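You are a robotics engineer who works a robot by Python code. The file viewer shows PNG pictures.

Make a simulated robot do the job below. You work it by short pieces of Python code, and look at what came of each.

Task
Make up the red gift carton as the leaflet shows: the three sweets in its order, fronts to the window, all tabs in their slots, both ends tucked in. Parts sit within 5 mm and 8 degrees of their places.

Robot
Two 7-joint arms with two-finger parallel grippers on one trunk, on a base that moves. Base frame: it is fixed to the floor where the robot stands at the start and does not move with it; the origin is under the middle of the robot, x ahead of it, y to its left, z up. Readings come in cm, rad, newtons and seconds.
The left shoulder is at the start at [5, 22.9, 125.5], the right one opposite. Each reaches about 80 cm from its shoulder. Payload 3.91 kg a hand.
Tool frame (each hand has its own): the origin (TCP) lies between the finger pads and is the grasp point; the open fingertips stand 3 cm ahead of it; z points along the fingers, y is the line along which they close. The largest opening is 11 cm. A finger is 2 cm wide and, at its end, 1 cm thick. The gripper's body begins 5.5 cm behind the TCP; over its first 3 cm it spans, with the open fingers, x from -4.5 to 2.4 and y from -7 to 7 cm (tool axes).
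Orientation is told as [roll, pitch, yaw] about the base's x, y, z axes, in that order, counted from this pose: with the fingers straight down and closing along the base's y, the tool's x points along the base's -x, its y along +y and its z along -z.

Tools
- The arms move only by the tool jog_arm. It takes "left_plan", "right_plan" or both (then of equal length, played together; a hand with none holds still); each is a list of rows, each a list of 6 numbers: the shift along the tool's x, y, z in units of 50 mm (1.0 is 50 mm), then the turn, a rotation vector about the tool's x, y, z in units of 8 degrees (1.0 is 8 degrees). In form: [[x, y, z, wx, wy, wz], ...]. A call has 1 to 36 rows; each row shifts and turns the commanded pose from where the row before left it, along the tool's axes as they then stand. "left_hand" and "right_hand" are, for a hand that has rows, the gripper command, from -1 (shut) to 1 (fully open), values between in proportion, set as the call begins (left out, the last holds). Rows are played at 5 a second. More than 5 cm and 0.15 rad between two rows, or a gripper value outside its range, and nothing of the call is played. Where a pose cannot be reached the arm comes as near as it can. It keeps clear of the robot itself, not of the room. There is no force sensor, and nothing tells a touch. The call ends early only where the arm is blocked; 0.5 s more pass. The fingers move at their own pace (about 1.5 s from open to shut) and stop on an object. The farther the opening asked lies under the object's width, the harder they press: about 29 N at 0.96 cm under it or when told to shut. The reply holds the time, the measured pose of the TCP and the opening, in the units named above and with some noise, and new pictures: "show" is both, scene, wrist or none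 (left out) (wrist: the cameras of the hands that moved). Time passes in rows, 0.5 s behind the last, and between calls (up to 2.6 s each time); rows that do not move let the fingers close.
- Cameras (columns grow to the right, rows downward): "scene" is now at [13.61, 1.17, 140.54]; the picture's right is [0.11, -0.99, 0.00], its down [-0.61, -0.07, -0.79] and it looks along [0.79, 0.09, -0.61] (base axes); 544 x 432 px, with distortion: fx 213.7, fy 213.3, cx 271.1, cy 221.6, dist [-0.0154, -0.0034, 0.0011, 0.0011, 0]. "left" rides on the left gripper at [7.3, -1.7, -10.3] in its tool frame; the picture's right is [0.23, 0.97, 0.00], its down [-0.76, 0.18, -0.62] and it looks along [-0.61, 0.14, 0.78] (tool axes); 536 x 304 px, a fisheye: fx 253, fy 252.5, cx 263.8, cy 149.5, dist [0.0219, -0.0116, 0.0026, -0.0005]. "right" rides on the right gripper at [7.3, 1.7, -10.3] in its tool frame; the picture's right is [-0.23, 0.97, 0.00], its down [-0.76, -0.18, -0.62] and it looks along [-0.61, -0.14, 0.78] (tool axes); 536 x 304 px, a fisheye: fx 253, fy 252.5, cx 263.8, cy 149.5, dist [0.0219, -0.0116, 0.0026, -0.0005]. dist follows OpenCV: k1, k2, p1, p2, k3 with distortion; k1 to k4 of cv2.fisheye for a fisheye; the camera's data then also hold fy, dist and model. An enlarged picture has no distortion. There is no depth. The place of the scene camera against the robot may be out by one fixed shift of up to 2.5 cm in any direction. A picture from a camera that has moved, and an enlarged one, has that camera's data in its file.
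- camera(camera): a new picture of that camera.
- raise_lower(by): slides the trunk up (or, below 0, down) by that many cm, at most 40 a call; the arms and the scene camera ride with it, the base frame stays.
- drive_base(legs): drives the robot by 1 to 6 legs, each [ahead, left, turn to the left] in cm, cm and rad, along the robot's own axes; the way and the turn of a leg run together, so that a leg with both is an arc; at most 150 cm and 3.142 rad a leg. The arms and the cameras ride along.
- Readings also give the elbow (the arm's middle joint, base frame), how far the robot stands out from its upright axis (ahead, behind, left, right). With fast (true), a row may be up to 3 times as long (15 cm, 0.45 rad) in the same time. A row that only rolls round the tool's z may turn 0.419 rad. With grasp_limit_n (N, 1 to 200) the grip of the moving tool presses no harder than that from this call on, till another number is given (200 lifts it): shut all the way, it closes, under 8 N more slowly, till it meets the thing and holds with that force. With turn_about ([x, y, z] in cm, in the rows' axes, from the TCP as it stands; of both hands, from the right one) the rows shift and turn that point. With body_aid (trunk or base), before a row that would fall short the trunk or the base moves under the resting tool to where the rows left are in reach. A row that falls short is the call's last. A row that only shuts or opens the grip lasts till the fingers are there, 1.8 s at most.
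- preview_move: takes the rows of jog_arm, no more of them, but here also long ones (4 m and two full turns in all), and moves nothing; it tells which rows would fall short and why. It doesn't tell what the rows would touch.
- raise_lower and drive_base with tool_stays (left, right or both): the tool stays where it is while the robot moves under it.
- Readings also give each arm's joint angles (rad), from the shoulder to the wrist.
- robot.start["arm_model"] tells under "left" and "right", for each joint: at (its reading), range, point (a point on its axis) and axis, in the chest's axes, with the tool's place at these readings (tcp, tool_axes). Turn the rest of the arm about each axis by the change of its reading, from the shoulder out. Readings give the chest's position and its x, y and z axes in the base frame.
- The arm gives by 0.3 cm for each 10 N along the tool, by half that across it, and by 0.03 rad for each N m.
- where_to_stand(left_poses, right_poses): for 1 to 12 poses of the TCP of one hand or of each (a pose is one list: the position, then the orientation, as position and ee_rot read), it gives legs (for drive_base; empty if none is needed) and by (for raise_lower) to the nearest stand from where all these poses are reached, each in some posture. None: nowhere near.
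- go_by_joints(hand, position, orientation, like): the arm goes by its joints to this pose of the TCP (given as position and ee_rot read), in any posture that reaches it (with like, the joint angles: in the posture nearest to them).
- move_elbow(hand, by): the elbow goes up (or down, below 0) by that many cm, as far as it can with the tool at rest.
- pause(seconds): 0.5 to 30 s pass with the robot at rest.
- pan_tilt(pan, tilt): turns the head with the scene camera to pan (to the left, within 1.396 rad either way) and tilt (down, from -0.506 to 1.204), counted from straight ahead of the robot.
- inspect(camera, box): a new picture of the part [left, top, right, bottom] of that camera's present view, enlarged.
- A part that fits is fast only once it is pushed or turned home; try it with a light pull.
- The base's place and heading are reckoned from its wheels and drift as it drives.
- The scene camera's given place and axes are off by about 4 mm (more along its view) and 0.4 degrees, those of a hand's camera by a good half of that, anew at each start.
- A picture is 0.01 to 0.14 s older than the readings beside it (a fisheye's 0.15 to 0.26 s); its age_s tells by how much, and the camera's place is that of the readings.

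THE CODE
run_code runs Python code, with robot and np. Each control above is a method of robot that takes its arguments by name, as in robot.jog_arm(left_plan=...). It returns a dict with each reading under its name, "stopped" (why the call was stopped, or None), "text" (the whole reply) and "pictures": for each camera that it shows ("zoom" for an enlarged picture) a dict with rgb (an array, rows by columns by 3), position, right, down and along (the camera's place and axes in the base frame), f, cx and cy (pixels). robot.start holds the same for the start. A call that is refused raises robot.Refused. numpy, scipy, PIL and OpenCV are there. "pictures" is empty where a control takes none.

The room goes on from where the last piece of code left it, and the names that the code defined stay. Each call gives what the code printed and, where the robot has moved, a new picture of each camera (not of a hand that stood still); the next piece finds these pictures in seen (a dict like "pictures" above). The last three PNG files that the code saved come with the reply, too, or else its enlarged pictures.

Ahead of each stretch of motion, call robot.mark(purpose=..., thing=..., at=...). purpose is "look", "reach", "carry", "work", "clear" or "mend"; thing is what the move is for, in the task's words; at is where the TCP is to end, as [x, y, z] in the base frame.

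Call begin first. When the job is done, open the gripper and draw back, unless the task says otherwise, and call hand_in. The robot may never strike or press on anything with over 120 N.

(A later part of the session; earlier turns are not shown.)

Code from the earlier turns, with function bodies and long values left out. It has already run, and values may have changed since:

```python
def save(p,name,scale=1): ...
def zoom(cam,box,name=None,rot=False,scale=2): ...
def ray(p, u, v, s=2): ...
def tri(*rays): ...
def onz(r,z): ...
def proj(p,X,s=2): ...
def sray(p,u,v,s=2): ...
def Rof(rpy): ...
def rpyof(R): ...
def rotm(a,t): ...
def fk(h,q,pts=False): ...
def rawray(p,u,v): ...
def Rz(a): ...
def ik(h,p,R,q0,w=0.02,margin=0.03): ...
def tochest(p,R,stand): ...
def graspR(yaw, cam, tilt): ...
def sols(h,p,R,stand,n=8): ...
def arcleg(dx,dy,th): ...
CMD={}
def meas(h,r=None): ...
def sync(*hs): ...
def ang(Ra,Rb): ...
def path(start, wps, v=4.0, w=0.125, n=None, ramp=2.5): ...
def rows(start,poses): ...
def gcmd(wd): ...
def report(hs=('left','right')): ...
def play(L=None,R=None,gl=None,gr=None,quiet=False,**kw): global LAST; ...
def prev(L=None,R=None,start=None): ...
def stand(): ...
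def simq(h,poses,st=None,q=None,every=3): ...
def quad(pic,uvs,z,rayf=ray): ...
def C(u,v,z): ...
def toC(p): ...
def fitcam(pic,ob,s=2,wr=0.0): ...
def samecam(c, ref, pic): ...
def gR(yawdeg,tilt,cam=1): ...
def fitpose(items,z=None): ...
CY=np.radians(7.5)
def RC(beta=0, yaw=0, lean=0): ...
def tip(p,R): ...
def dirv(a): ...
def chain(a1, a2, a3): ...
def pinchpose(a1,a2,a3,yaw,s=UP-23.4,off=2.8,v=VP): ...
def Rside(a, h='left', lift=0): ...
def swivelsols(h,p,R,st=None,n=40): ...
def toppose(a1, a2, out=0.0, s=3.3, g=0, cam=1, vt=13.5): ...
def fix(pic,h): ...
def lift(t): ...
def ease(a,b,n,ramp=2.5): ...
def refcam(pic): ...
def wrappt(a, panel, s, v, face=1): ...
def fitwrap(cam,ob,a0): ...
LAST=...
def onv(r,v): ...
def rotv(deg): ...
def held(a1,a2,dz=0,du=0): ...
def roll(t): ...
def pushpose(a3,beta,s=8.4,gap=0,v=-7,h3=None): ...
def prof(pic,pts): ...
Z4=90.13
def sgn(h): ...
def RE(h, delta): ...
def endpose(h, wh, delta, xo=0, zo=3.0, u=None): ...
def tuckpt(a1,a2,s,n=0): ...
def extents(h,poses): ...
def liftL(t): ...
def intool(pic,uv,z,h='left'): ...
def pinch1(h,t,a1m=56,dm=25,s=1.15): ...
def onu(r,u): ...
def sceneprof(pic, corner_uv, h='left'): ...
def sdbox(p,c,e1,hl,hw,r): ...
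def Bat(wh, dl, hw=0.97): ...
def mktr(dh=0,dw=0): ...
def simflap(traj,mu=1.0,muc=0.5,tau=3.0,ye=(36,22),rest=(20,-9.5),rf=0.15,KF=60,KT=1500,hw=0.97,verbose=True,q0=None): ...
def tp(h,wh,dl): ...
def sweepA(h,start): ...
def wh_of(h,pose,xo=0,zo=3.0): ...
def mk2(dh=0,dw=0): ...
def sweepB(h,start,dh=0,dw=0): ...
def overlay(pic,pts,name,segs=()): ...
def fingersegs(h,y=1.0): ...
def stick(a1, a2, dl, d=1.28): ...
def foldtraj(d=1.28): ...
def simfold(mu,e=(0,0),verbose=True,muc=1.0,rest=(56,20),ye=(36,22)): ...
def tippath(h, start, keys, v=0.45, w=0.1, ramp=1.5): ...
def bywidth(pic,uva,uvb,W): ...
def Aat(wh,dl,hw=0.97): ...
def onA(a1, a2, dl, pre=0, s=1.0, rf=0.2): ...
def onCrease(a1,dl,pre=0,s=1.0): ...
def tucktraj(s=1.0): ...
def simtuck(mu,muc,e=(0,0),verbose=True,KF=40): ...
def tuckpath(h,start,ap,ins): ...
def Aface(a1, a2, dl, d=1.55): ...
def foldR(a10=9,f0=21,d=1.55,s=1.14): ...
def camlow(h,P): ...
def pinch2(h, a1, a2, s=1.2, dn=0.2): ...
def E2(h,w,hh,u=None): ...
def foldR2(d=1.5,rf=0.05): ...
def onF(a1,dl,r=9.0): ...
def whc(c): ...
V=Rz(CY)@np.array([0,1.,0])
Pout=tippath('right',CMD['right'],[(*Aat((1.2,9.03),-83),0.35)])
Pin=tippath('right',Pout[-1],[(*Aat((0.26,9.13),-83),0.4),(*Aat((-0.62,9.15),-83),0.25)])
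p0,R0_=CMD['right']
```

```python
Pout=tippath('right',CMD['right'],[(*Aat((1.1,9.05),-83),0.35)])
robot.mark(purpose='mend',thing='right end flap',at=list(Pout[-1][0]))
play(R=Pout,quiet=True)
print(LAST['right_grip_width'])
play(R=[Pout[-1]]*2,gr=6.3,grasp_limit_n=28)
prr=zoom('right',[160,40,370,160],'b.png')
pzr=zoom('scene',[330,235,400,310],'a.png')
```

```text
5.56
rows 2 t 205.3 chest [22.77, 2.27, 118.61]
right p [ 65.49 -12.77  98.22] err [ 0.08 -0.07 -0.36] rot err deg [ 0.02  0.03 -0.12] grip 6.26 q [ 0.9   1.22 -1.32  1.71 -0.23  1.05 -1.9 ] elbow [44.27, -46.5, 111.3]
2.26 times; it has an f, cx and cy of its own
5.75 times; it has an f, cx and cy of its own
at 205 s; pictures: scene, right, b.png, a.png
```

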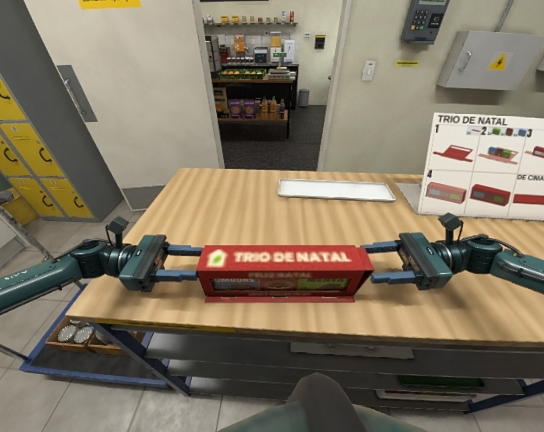

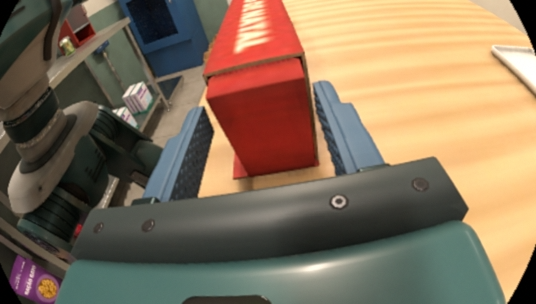

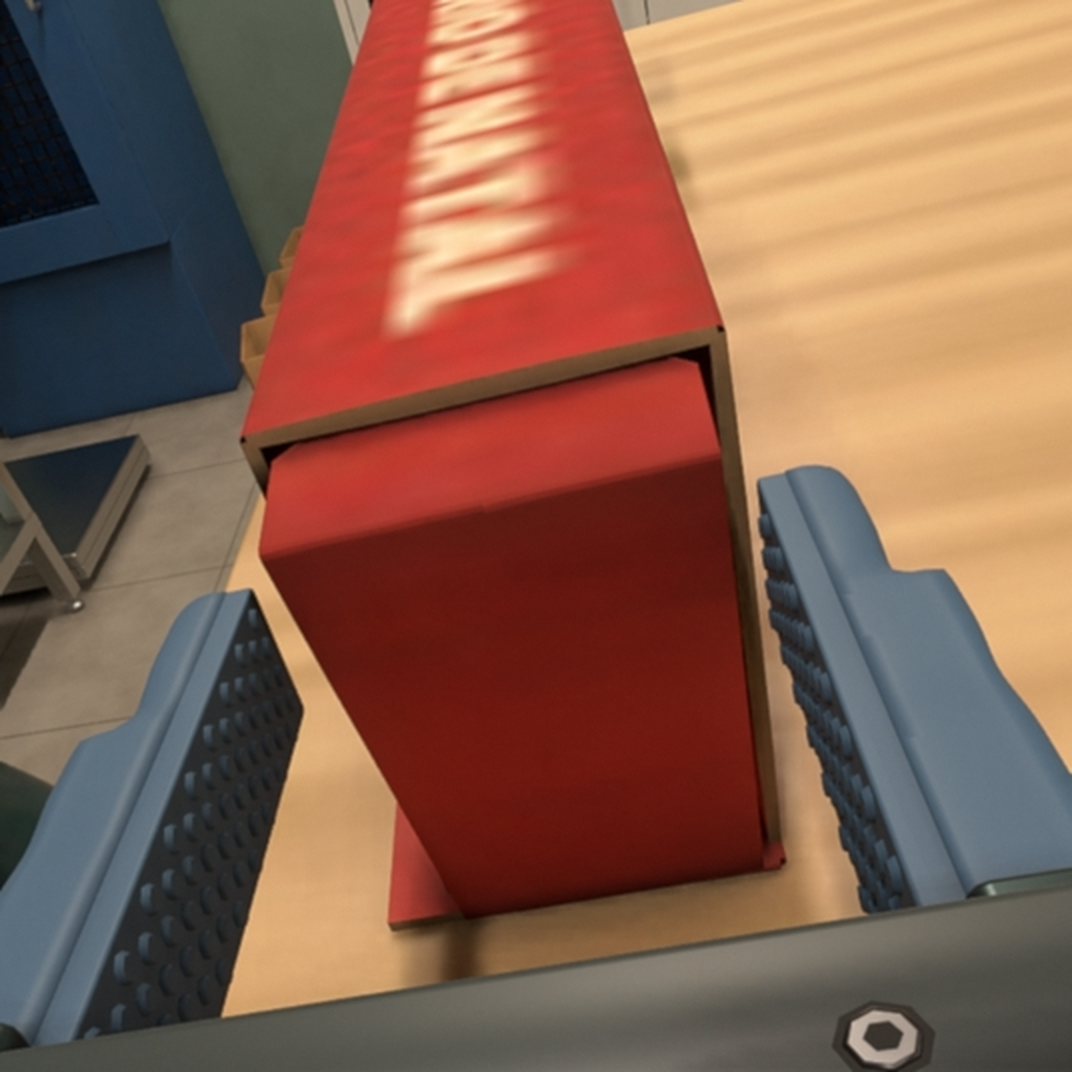

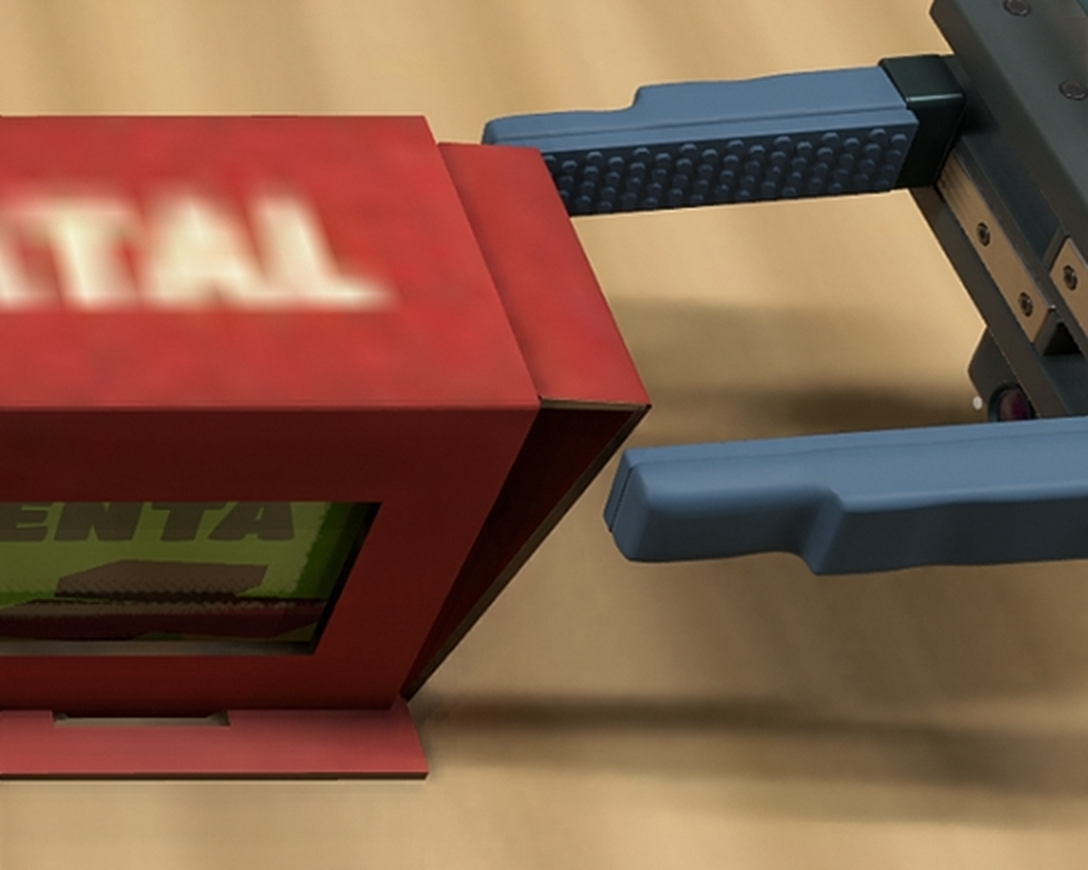

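```python
Pb=tippath('right',CMD['right'],[(*Aat((2.35,8.95),-81),0.7)])
Pin=tippath('right',Pb[-1],[(*Aat((1.75,8.95),-80),0.25),(*Aat((0.3,9.05),-80),0.5),(*Aat((-0.39,9.05),-80),0.25)])
print(len(Pb),len(Pin),[float(wh_of('right',P,0.97)[0].round(2)) for P in Pin])
robot.mark(purpose='work',thing='right end flap',at=list(Pin[-1][0]))
play(R=Pb,quiet=True)
play(R=Pin,gr=1.0);report(('left',))
print('A',wh_of('right',meas('right'),0.97))
prr=zoom('right',[190,30,350,160],'b.png')
pzr=zoom('scene',[330,235,400,310],'a.png')
pz=zoom('scene',[178,245,228,305],'c.png')
```

```text
4 10 [2.3, 2.09, 1.81, 1.43, 0.9, 0.42, 0.11, -0.15, -0.35, -0.39]
rows 10 t 208.7 chest [22.82, 2.22, 118.62]
right p [ 65.3  -11.4   98.42] err [ 0.07 -0.15 -0.33] rot err deg [ 0.15  0.03 -0.35] grip 1.0 q [ 0.97  1.21 -1.38  1.76 -0.27  0.98 -1.84] elbow [45.03, -46.53, 111.53]
left p [60.33 26.58 98.09] err [ 0.04  0.05 -0.13] rot err deg [ 0.26 -0.04 -0.16] grip 4.81 q [ 0.77  1.18 -1.19  1.71 -0.22  1.05 -1.91] elbow [31.19, 54.61, 109.58]
A [-0.23  8.73]
3.00 times; it has an f, cx and cy of its own
5.75 times; it has an f, cx and cy of its own
7.19 times; it has an f, cx and cy of its own
at 209 s; pictures: scene, right, b.png, a.png, c.png
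```

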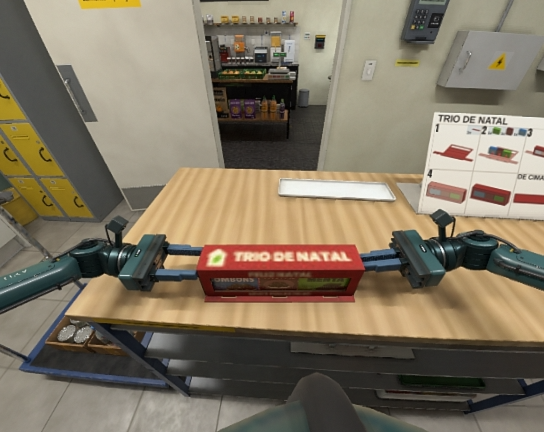

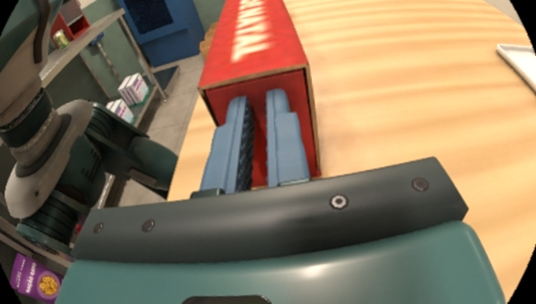

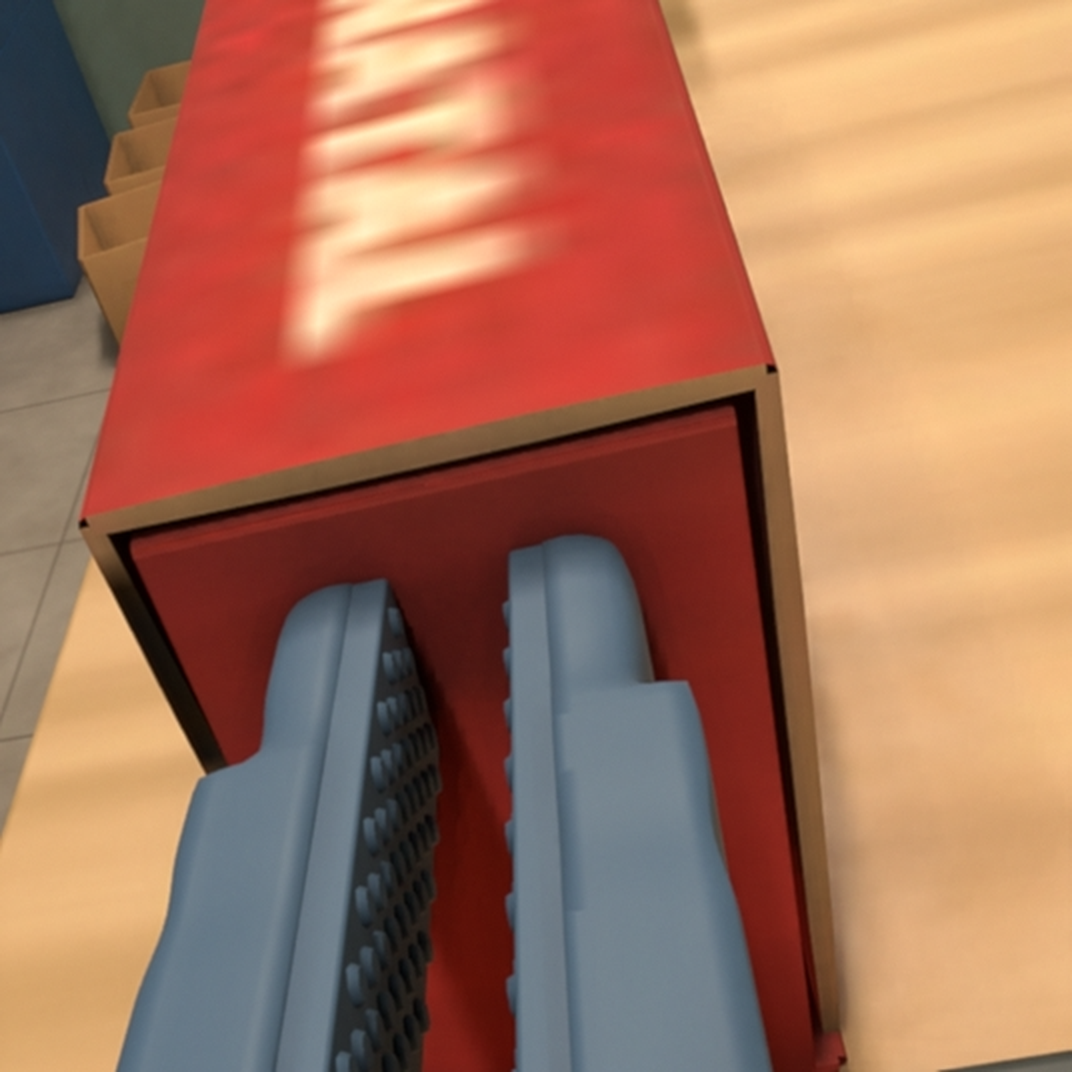

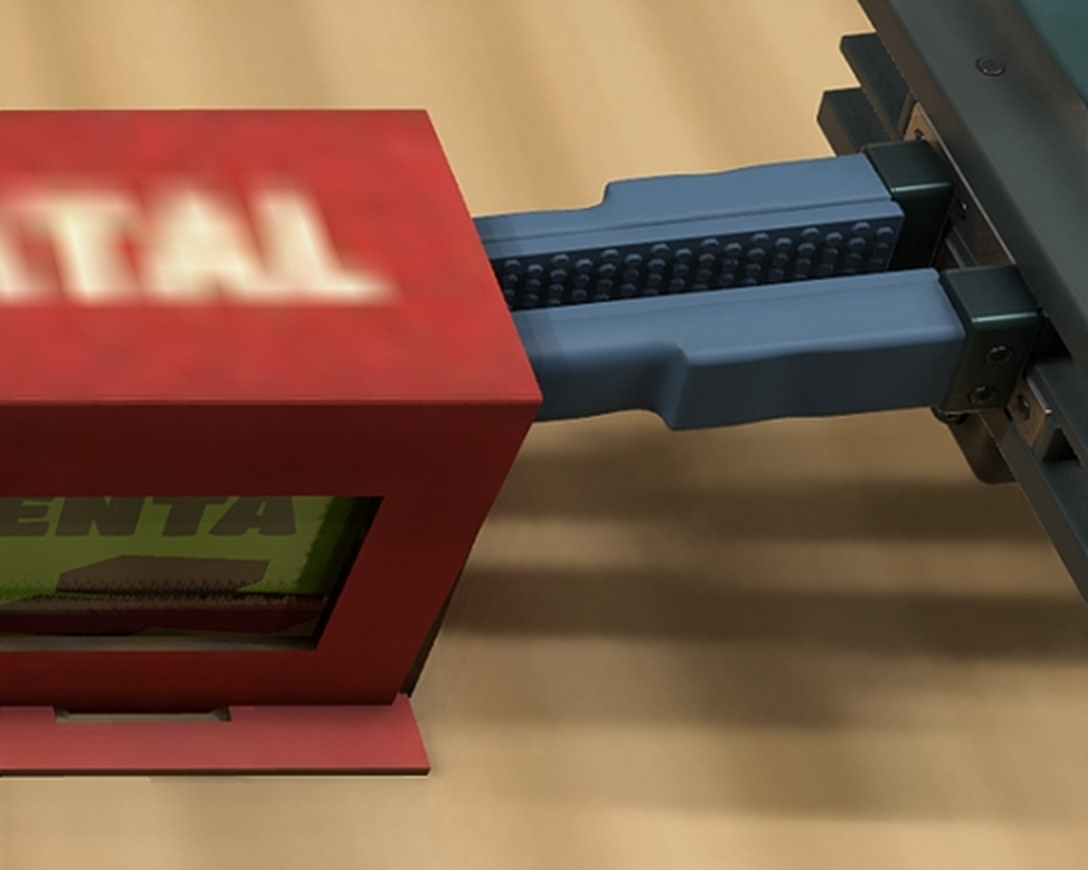

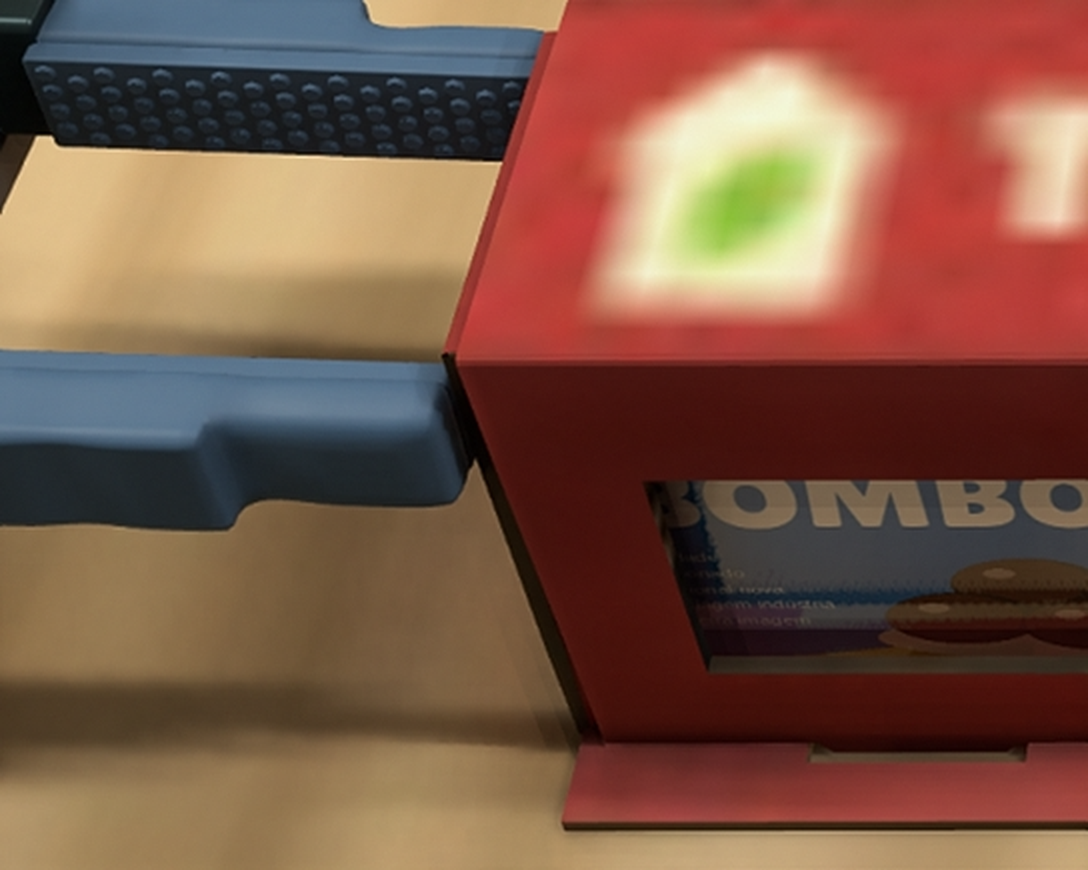

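```python
pzr=zoom('scene',[343,262,373,304],'a.png')
prr=zoom('right',[260,50,330,120],'b.png')
pl=zoom('left',[190,50,260,120],'c.png')
```

```text
10.28 times; it has an f, cx and cy of its own
6.90 times; it has an f, cx and cy of its own
6.84 times; it has an f, cx and cy of its own
at 209 s; pictures: a.png, b.png, c.png
```

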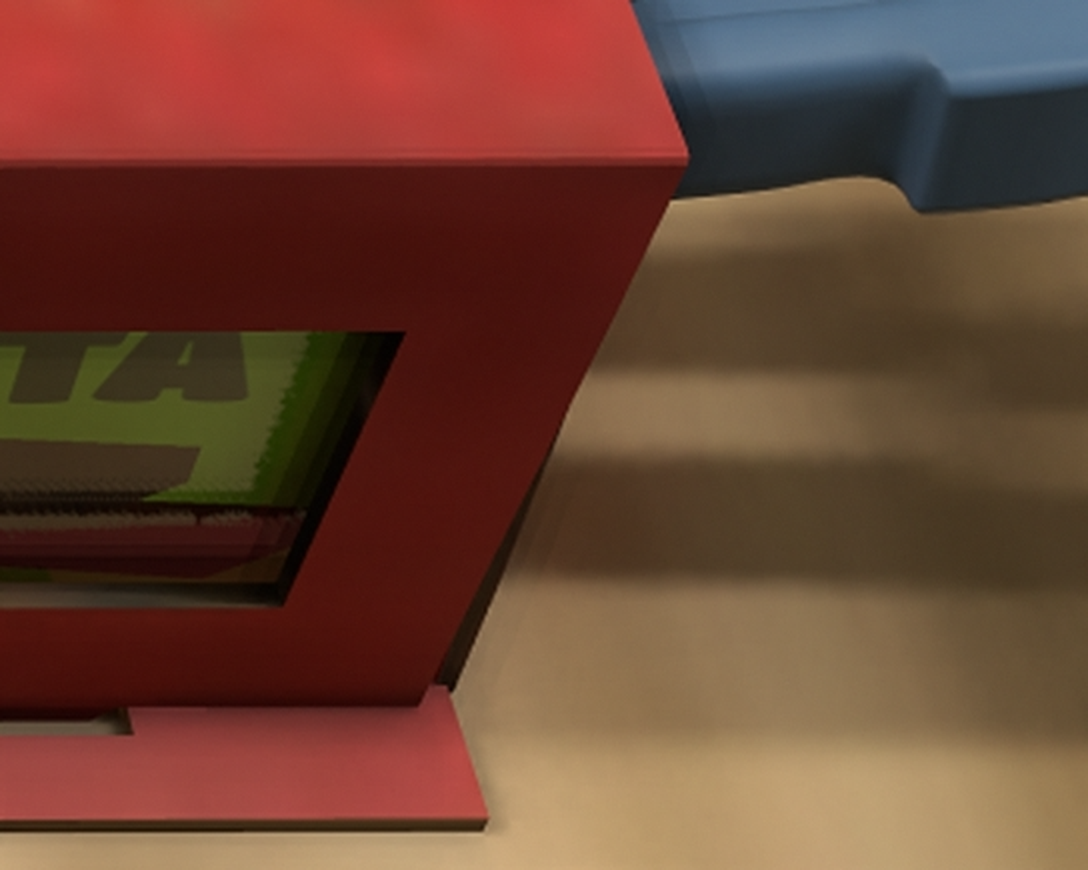

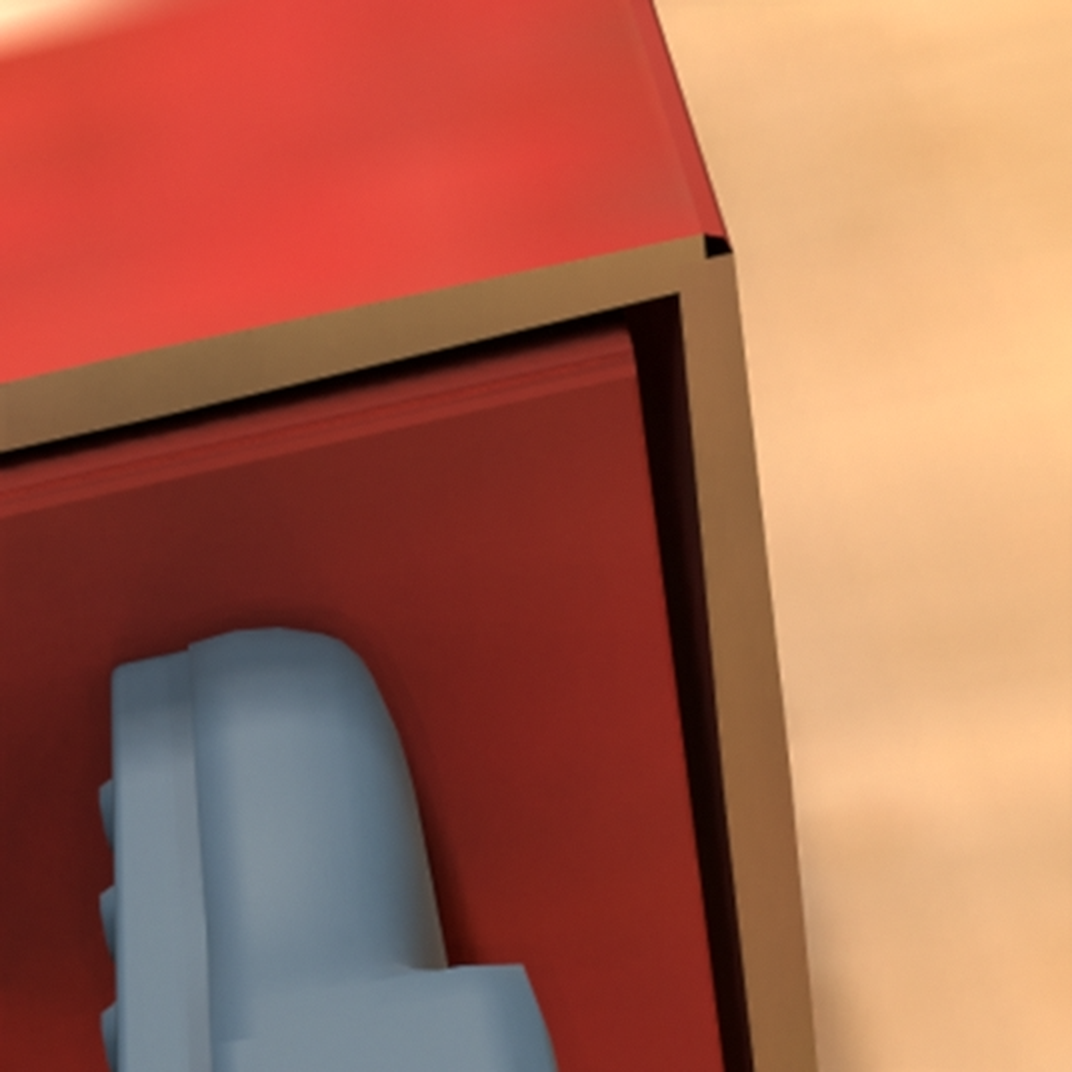

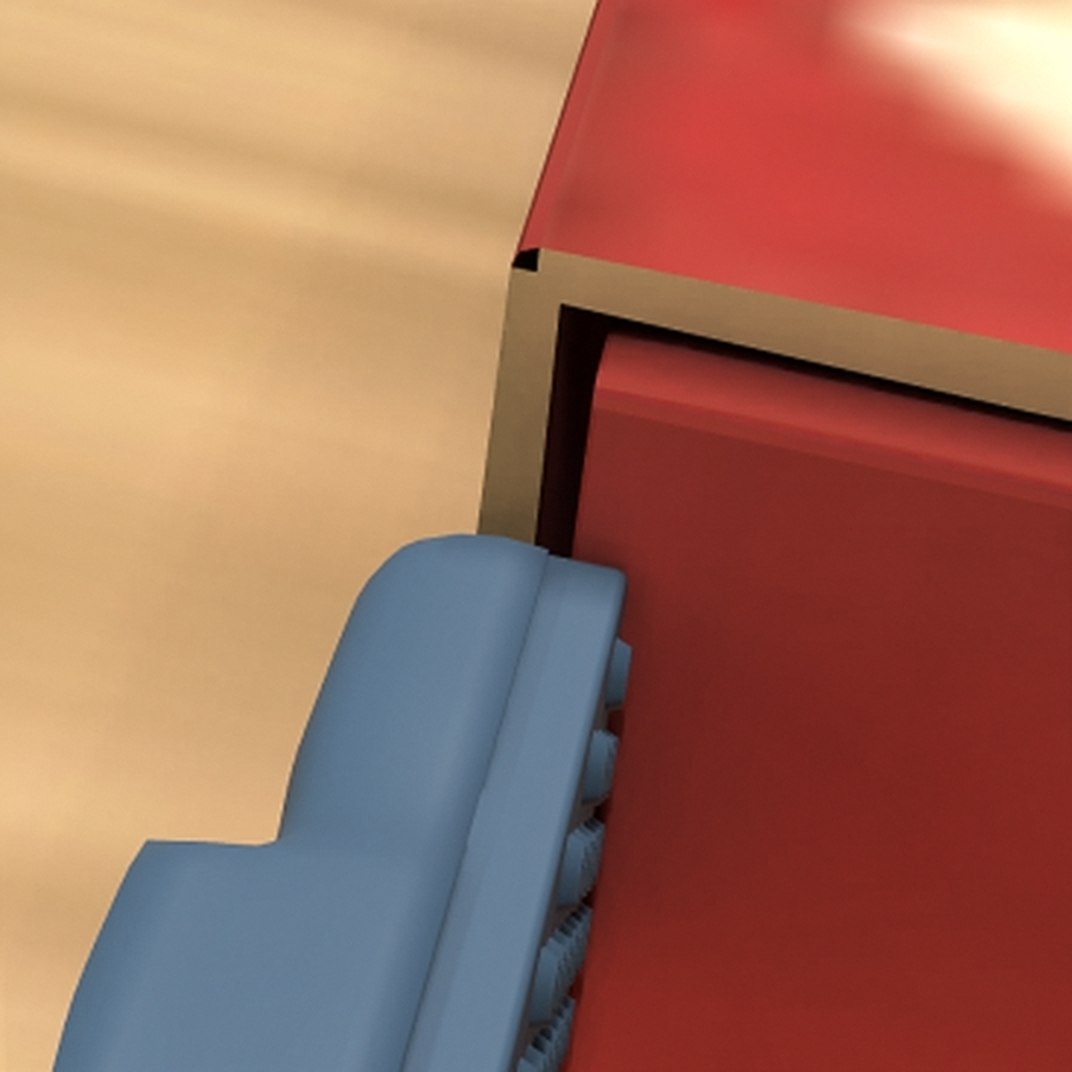

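```python
f=sceneprof(pzr,(488,819),'right')
a=f((454,690),1.5);b=f((569,408),1.5);pb=f((418,705),1.2);pm=f((569,408),1.2);pt=f((688,163),1.2)
print('flap',a,b,'panel',pb,pm,pt)
print('lean flap',np.degrees(np.arctan2(a[0]-b[0],b[1]-a[1])),'lean panel',np.degrees(np.arctan2(pb[0]-pt[0],pt[1]-pb[1])))
# hand cameras: crease's outer corner (h=9.40) against the top's lower edge (h=9.66), along the same edge direction
def depth(pic,h,uv_top_up,uv_top_low,uv_crease):
    t=toC(onz(ray(pic,*uv_top_low),Z4+9.66));t2=toC(onz(ray(pic,*uv_top_up),Z4+9.92));c=toC(onz(ray(pic,*uv_crease),Z4+9.40))
    return round(sgn(h)*(c[1]-t[1]),2),round(sgn(h)*(t2[1]-t[1]),2)
print('right: flap face outside the top edge',depth(prr,'right',(640,247),(640,303),(637,373)))
print('left',depth(pl,'left',(600,260),(600,312),(593,409)))
```

```text
flap [0.12 0.02] [-0.1   5.28] panel [-0.4   0.26] [-0.32  5.75] [-0.32  9.66]
lean flap 2.4611786611542454 lean panel -0.5058715282381182
right: flap face outside the top edge (np.float64(0.06), np.float64(0.04))
left (np.float64(0.33), np.float64(0.1))
at 209 s; pictures: none, as the robot has not moved
```

```python
PV=tippath('right',CMD['right'],[(*Aat((0.45,8.7),-77),0.5),(*Aat((0.75,5.4),-61),1.2),(*Aat((0.5,3.95),-56),0.7),(*Aat((-0.40,3.9),-55),0.3)],w=0.09)
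print(len(PV),[tuple(float(x) for x in wh_of('right',P,0.97).round(2)) for P in PV])
PW=tippath('left',CMD['left'],[(*Aat((2.0,9.2),-85),0.8),(*Aat((7.0,12.0),-68),1.6),(*Aat((11.0,17.0),-50),1.8)],w=0.09)
print(len(PW),toC(PW[-1][0]))
N=max(len(PV),len(PW));PVp=PV+[PV[-1]]*(N-len(PV));PWp=PW+[PW[-1]]*(N-len(PW))
r=robot.preview_move(left_plan=rows(CMD['left'],PWp),right_plan=rows(CMD['right'],PVp));print(r['text'])
if 'short' not in r['text'] and 'in reach' in r['text']:
    robot.mark(purpose='mend',thing='right end flap',at=list(PV[-1][0]))
    play(L=PWp,R=PVp,gl=11,gr=5.95)
    print('A',wh_of('right',meas('right'),0.97))
    prr=zoom('right',[160,20,370,160],'b.png')
    pzr=zoom('scene',[330,245,400,310],'a.png')
    pz=zoom('scene',[188,255,228,305],'c.png')
```

```text
12 [(-0.22, 9.04), (0.23, 8.88), (0.5, 8.57), (0.66, 7.69), (0.75, 6.47), (0.75, 5.41), (0.67, 4.55), (0.53, 3.97), (0.35, 3.93), (0.08, 3.91), (-0.27, 3.9), (-0.4, 3.9)]
12 [  4.25  29.97 108.32]
every row is in reach
rows 12 t 212.2 chest [22.82, 2.22, 118.62]
left p [ 58.92  37.17 108.43] err [ 0.15 -0.01  0.11] rot err deg [0.15 0.02 0.02] grip 10.95 q [ 1.18  1.42 -1.06  1.79 -0.79  1.38 -1.23] elbow [27.42, 56.54, 116.91]
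right p [ 65.12 -11.2   94.6 ] err [-0.09 -0.07 -0.36] rot err deg [-0.13  0.15 -0.06] grip 5.91 q [ 1.17  1.21 -1.51  1.87 -0.83  0.87 -1.38] elbow [45.91, -46.12, 113.62]
A [-0.34  3.54]
2.19 times; it has an f, cx and cy of its own
6.63 times; it has an f, cx and cy of its own
8.63 times; it has an f, cx and cy of its own
at 212 s; pictures: scene, right, left, b.png, a.png, c.png
```

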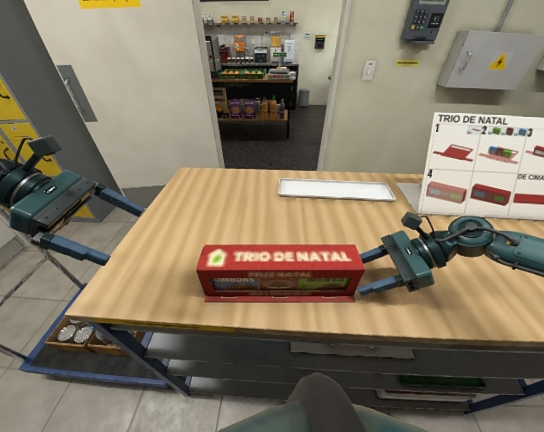

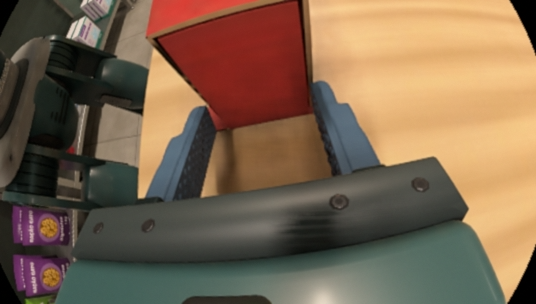

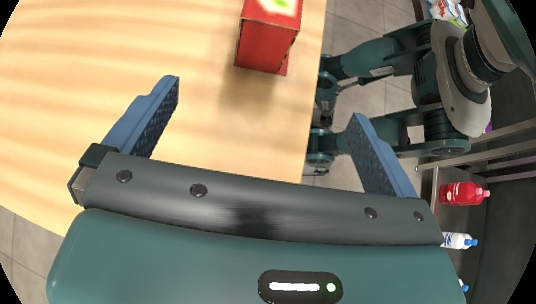

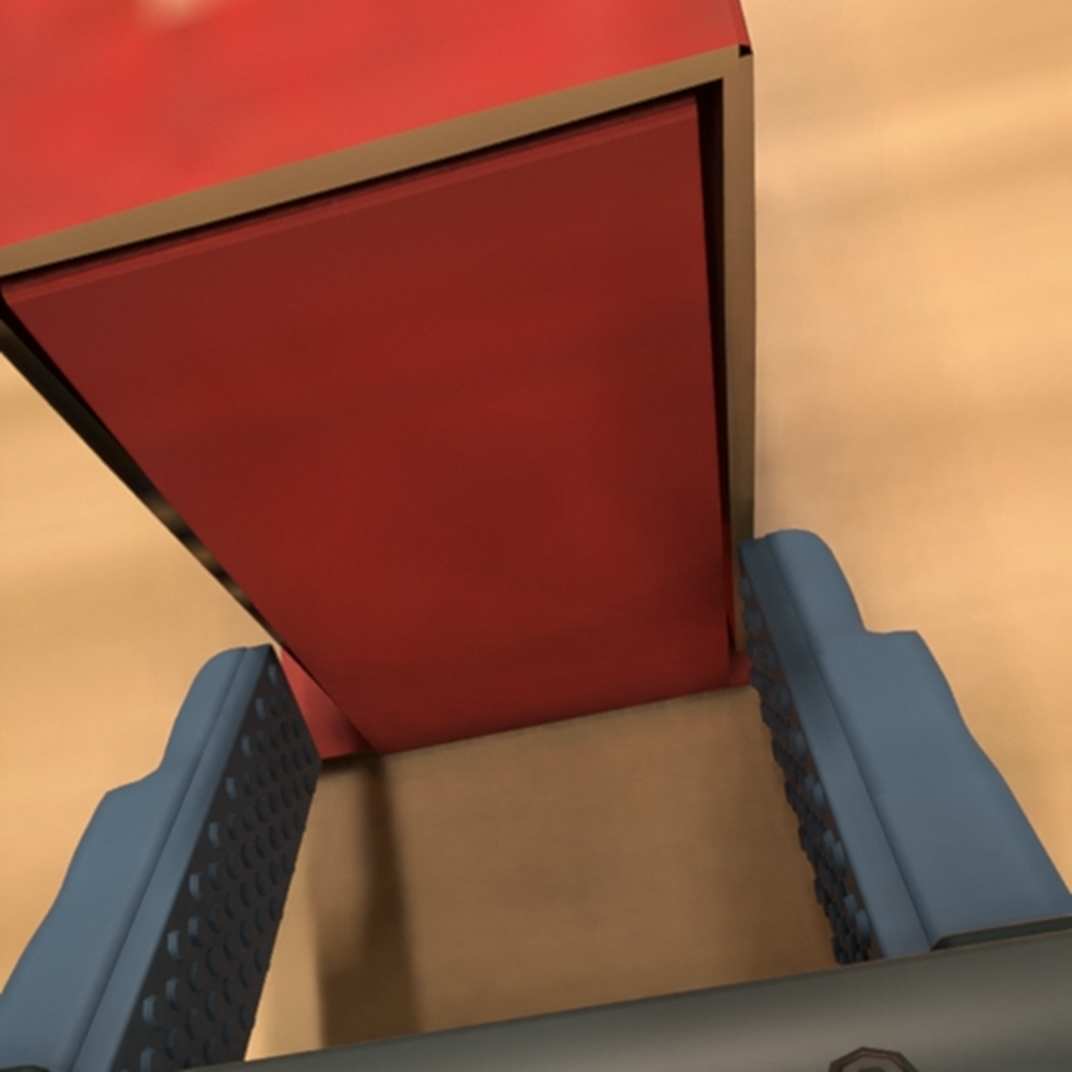

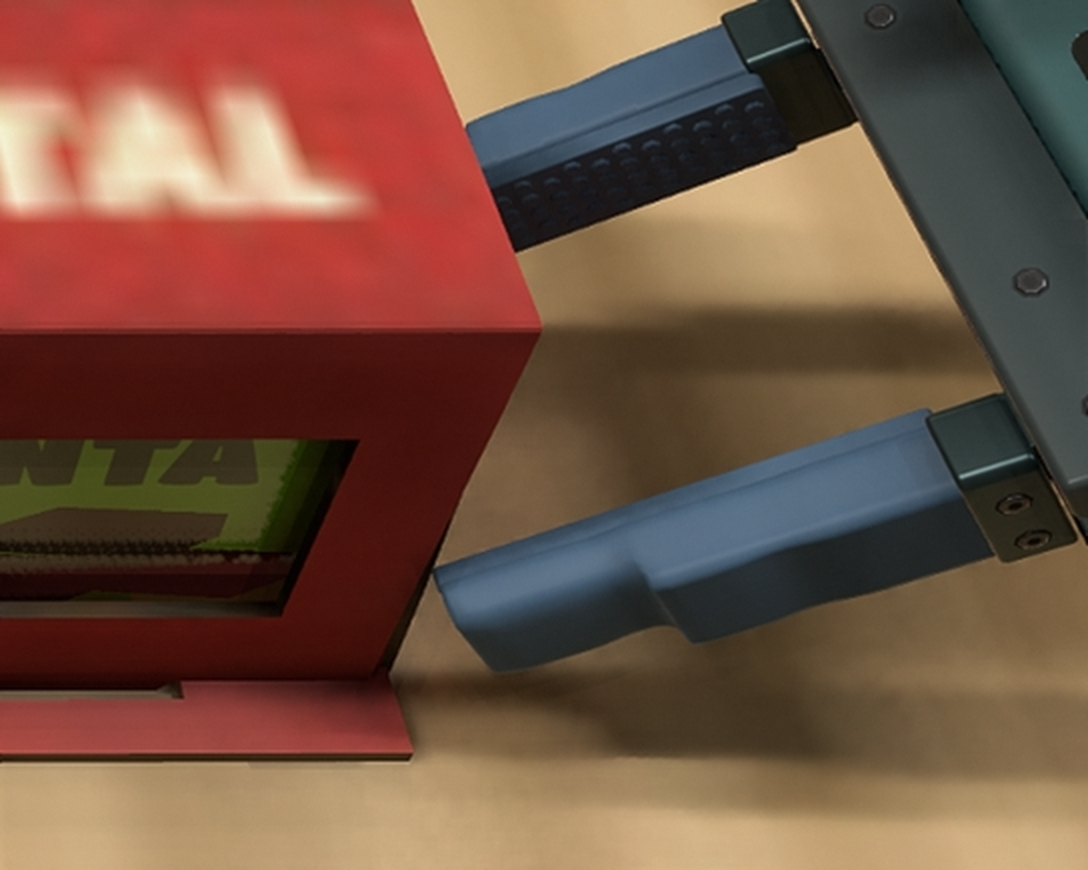

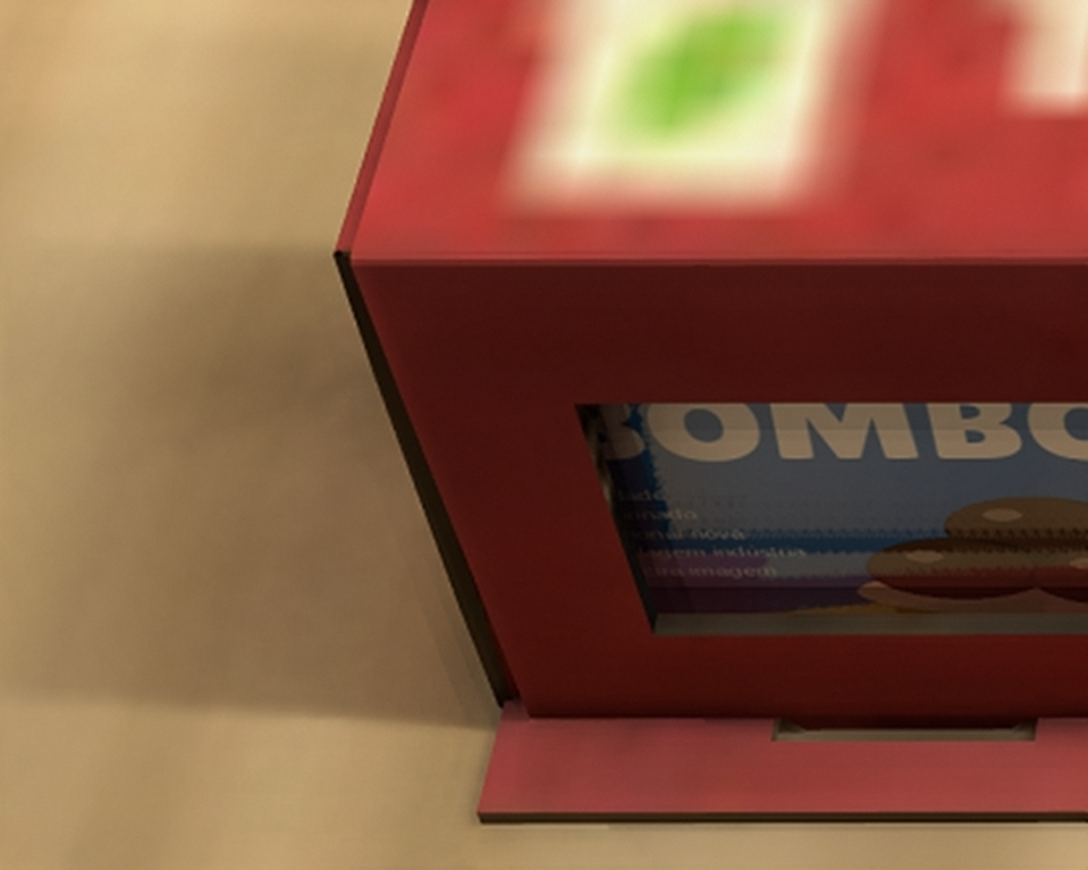

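```python
p0,R0_=CMD['right']
robot.mark(purpose='mend',thing='right end flap',at=list(p0-V*0.12))
play(R=[(p0,R0_)]*3,gr=4.8,grasp_limit_n=3,quiet=True);print(LAST['right_grip_width'])
if 5.4<LAST['right_grip_width']<5.7:
    seq=list(ease(0,0.55,4))+list(ease(0.55,0.13,4))
    play(R=[(p0-V*d-np.array([0,0,0.04*d]),R0_) for d in seq])
prr=zoom('right',[160,20,370,160],'b.png')
pzr=zoom('scene',[343,262,373,304],'a.png')
```

```text
5.57
rows 8 t 215.4 chest [22.82, 2.21, 118.61]
right p [ 65.23 -11.28  94.56] err [ 0.   -0.02 -0.39] rot err deg [-0.12  0.08 -0.32] grip 5.54 q [ 1.17  1.21 -1.51  1.87 -0.83  0.87 -1.38] elbow [45.97, -46.64, 113.58]
2.19 times; it has an f, cx and cy of its own
10.28 times; it has an f, cx and cy of its own
at 215 s; pictures: scene, right, b.png, a.png
```

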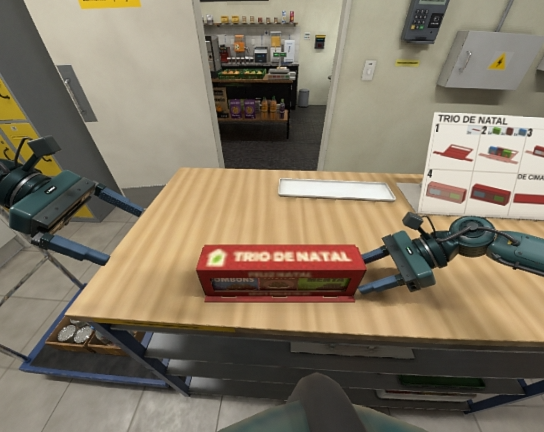

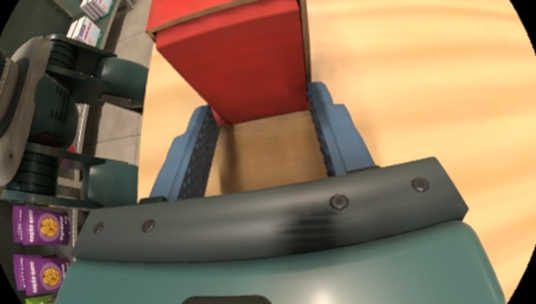

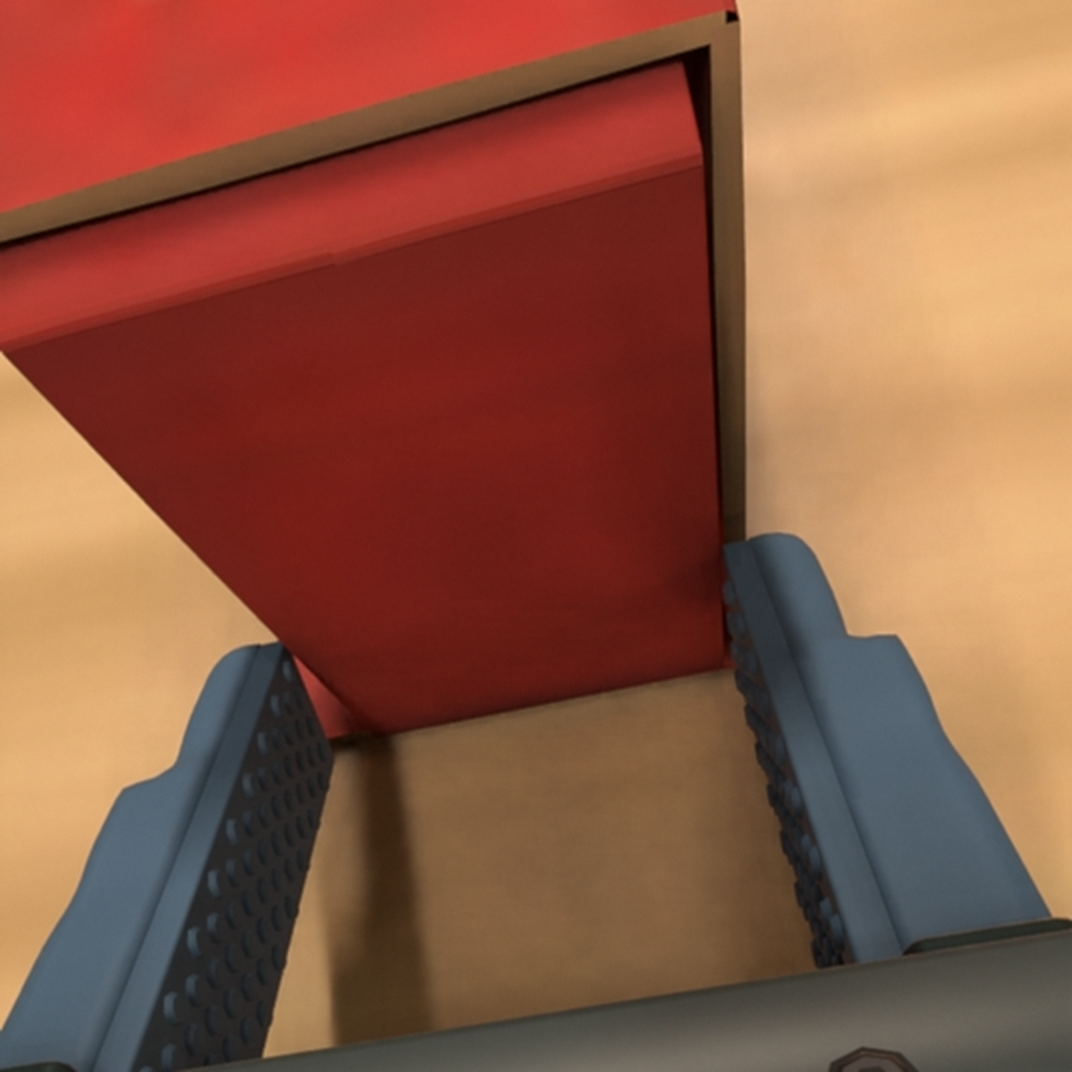

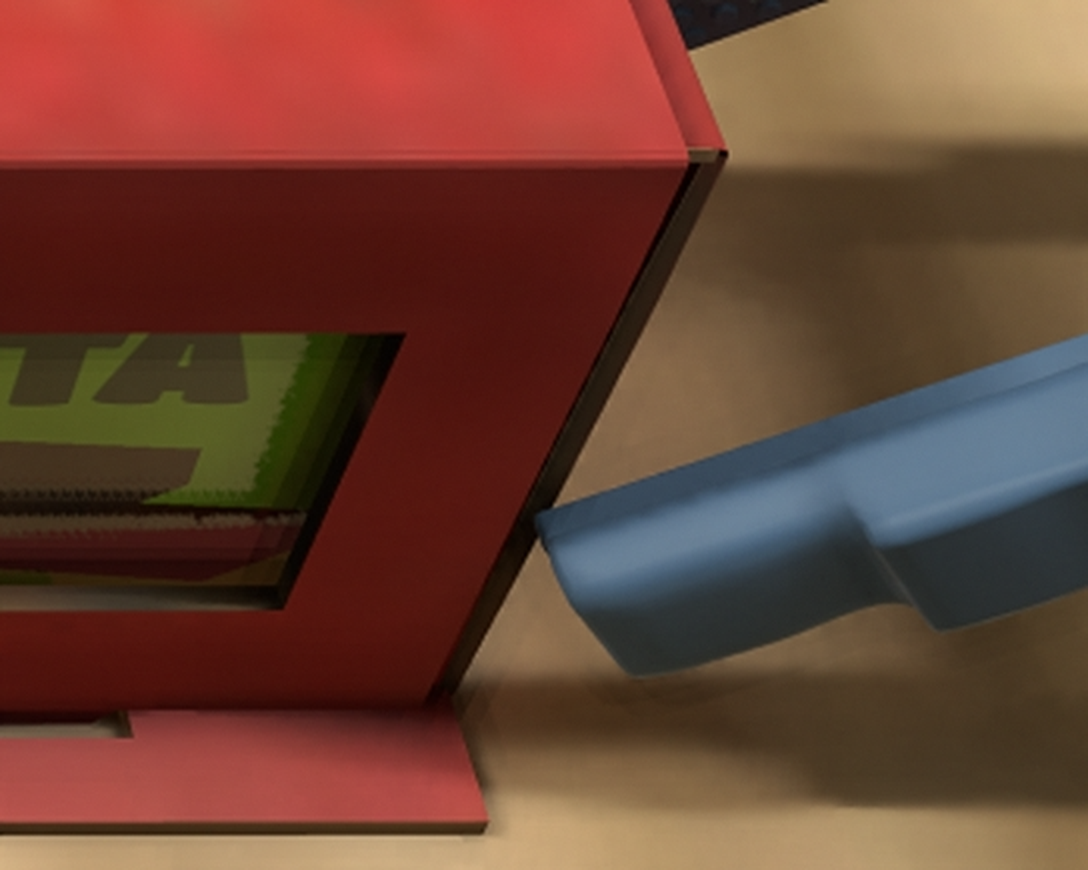

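```python
f=sceneprof(pzr,(488,822),'right')
a=f((455,692),1.5);b=f((728,154),1.5);print(a,b,'lean in',np.degrees(np.arctan2(a[0]-b[0],b[1]-a[1]))+0.5)
p0,R0_=CMD['right']
robot.mark(purpose='work',thing='right end flap',at=list(p0+V*0.1))
play(R=[(p0+V*d,R0_) for d in (0.05,0.1)])
prr=zoom('right',[160,20,370,160],'b.png')
pzr=zoom('scene',[343,262,373,304],'a.png')
```

```text
[0.13 0.04] [0.22 9.43] lean in -0.026036340578215578
rows 2 t 215.9 chest [22.82, 2.21, 118.62]
right p [ 65.3  -11.29  94.6 ] err [ 0.09 -0.13 -0.35] rot err deg [-0.12  0.08 -0.32] grip 5.51 q [ 1.17  1.21 -1.51  1.87 -0.83  0.87 -1.38] elbow [45.97, -46.64, 113.58]
2.19 times; it has an f, cx and cy of its own
10.28 times; it has an f, cx and cy of its own
at 216 s; pictures: scene, b.png, a.png
```

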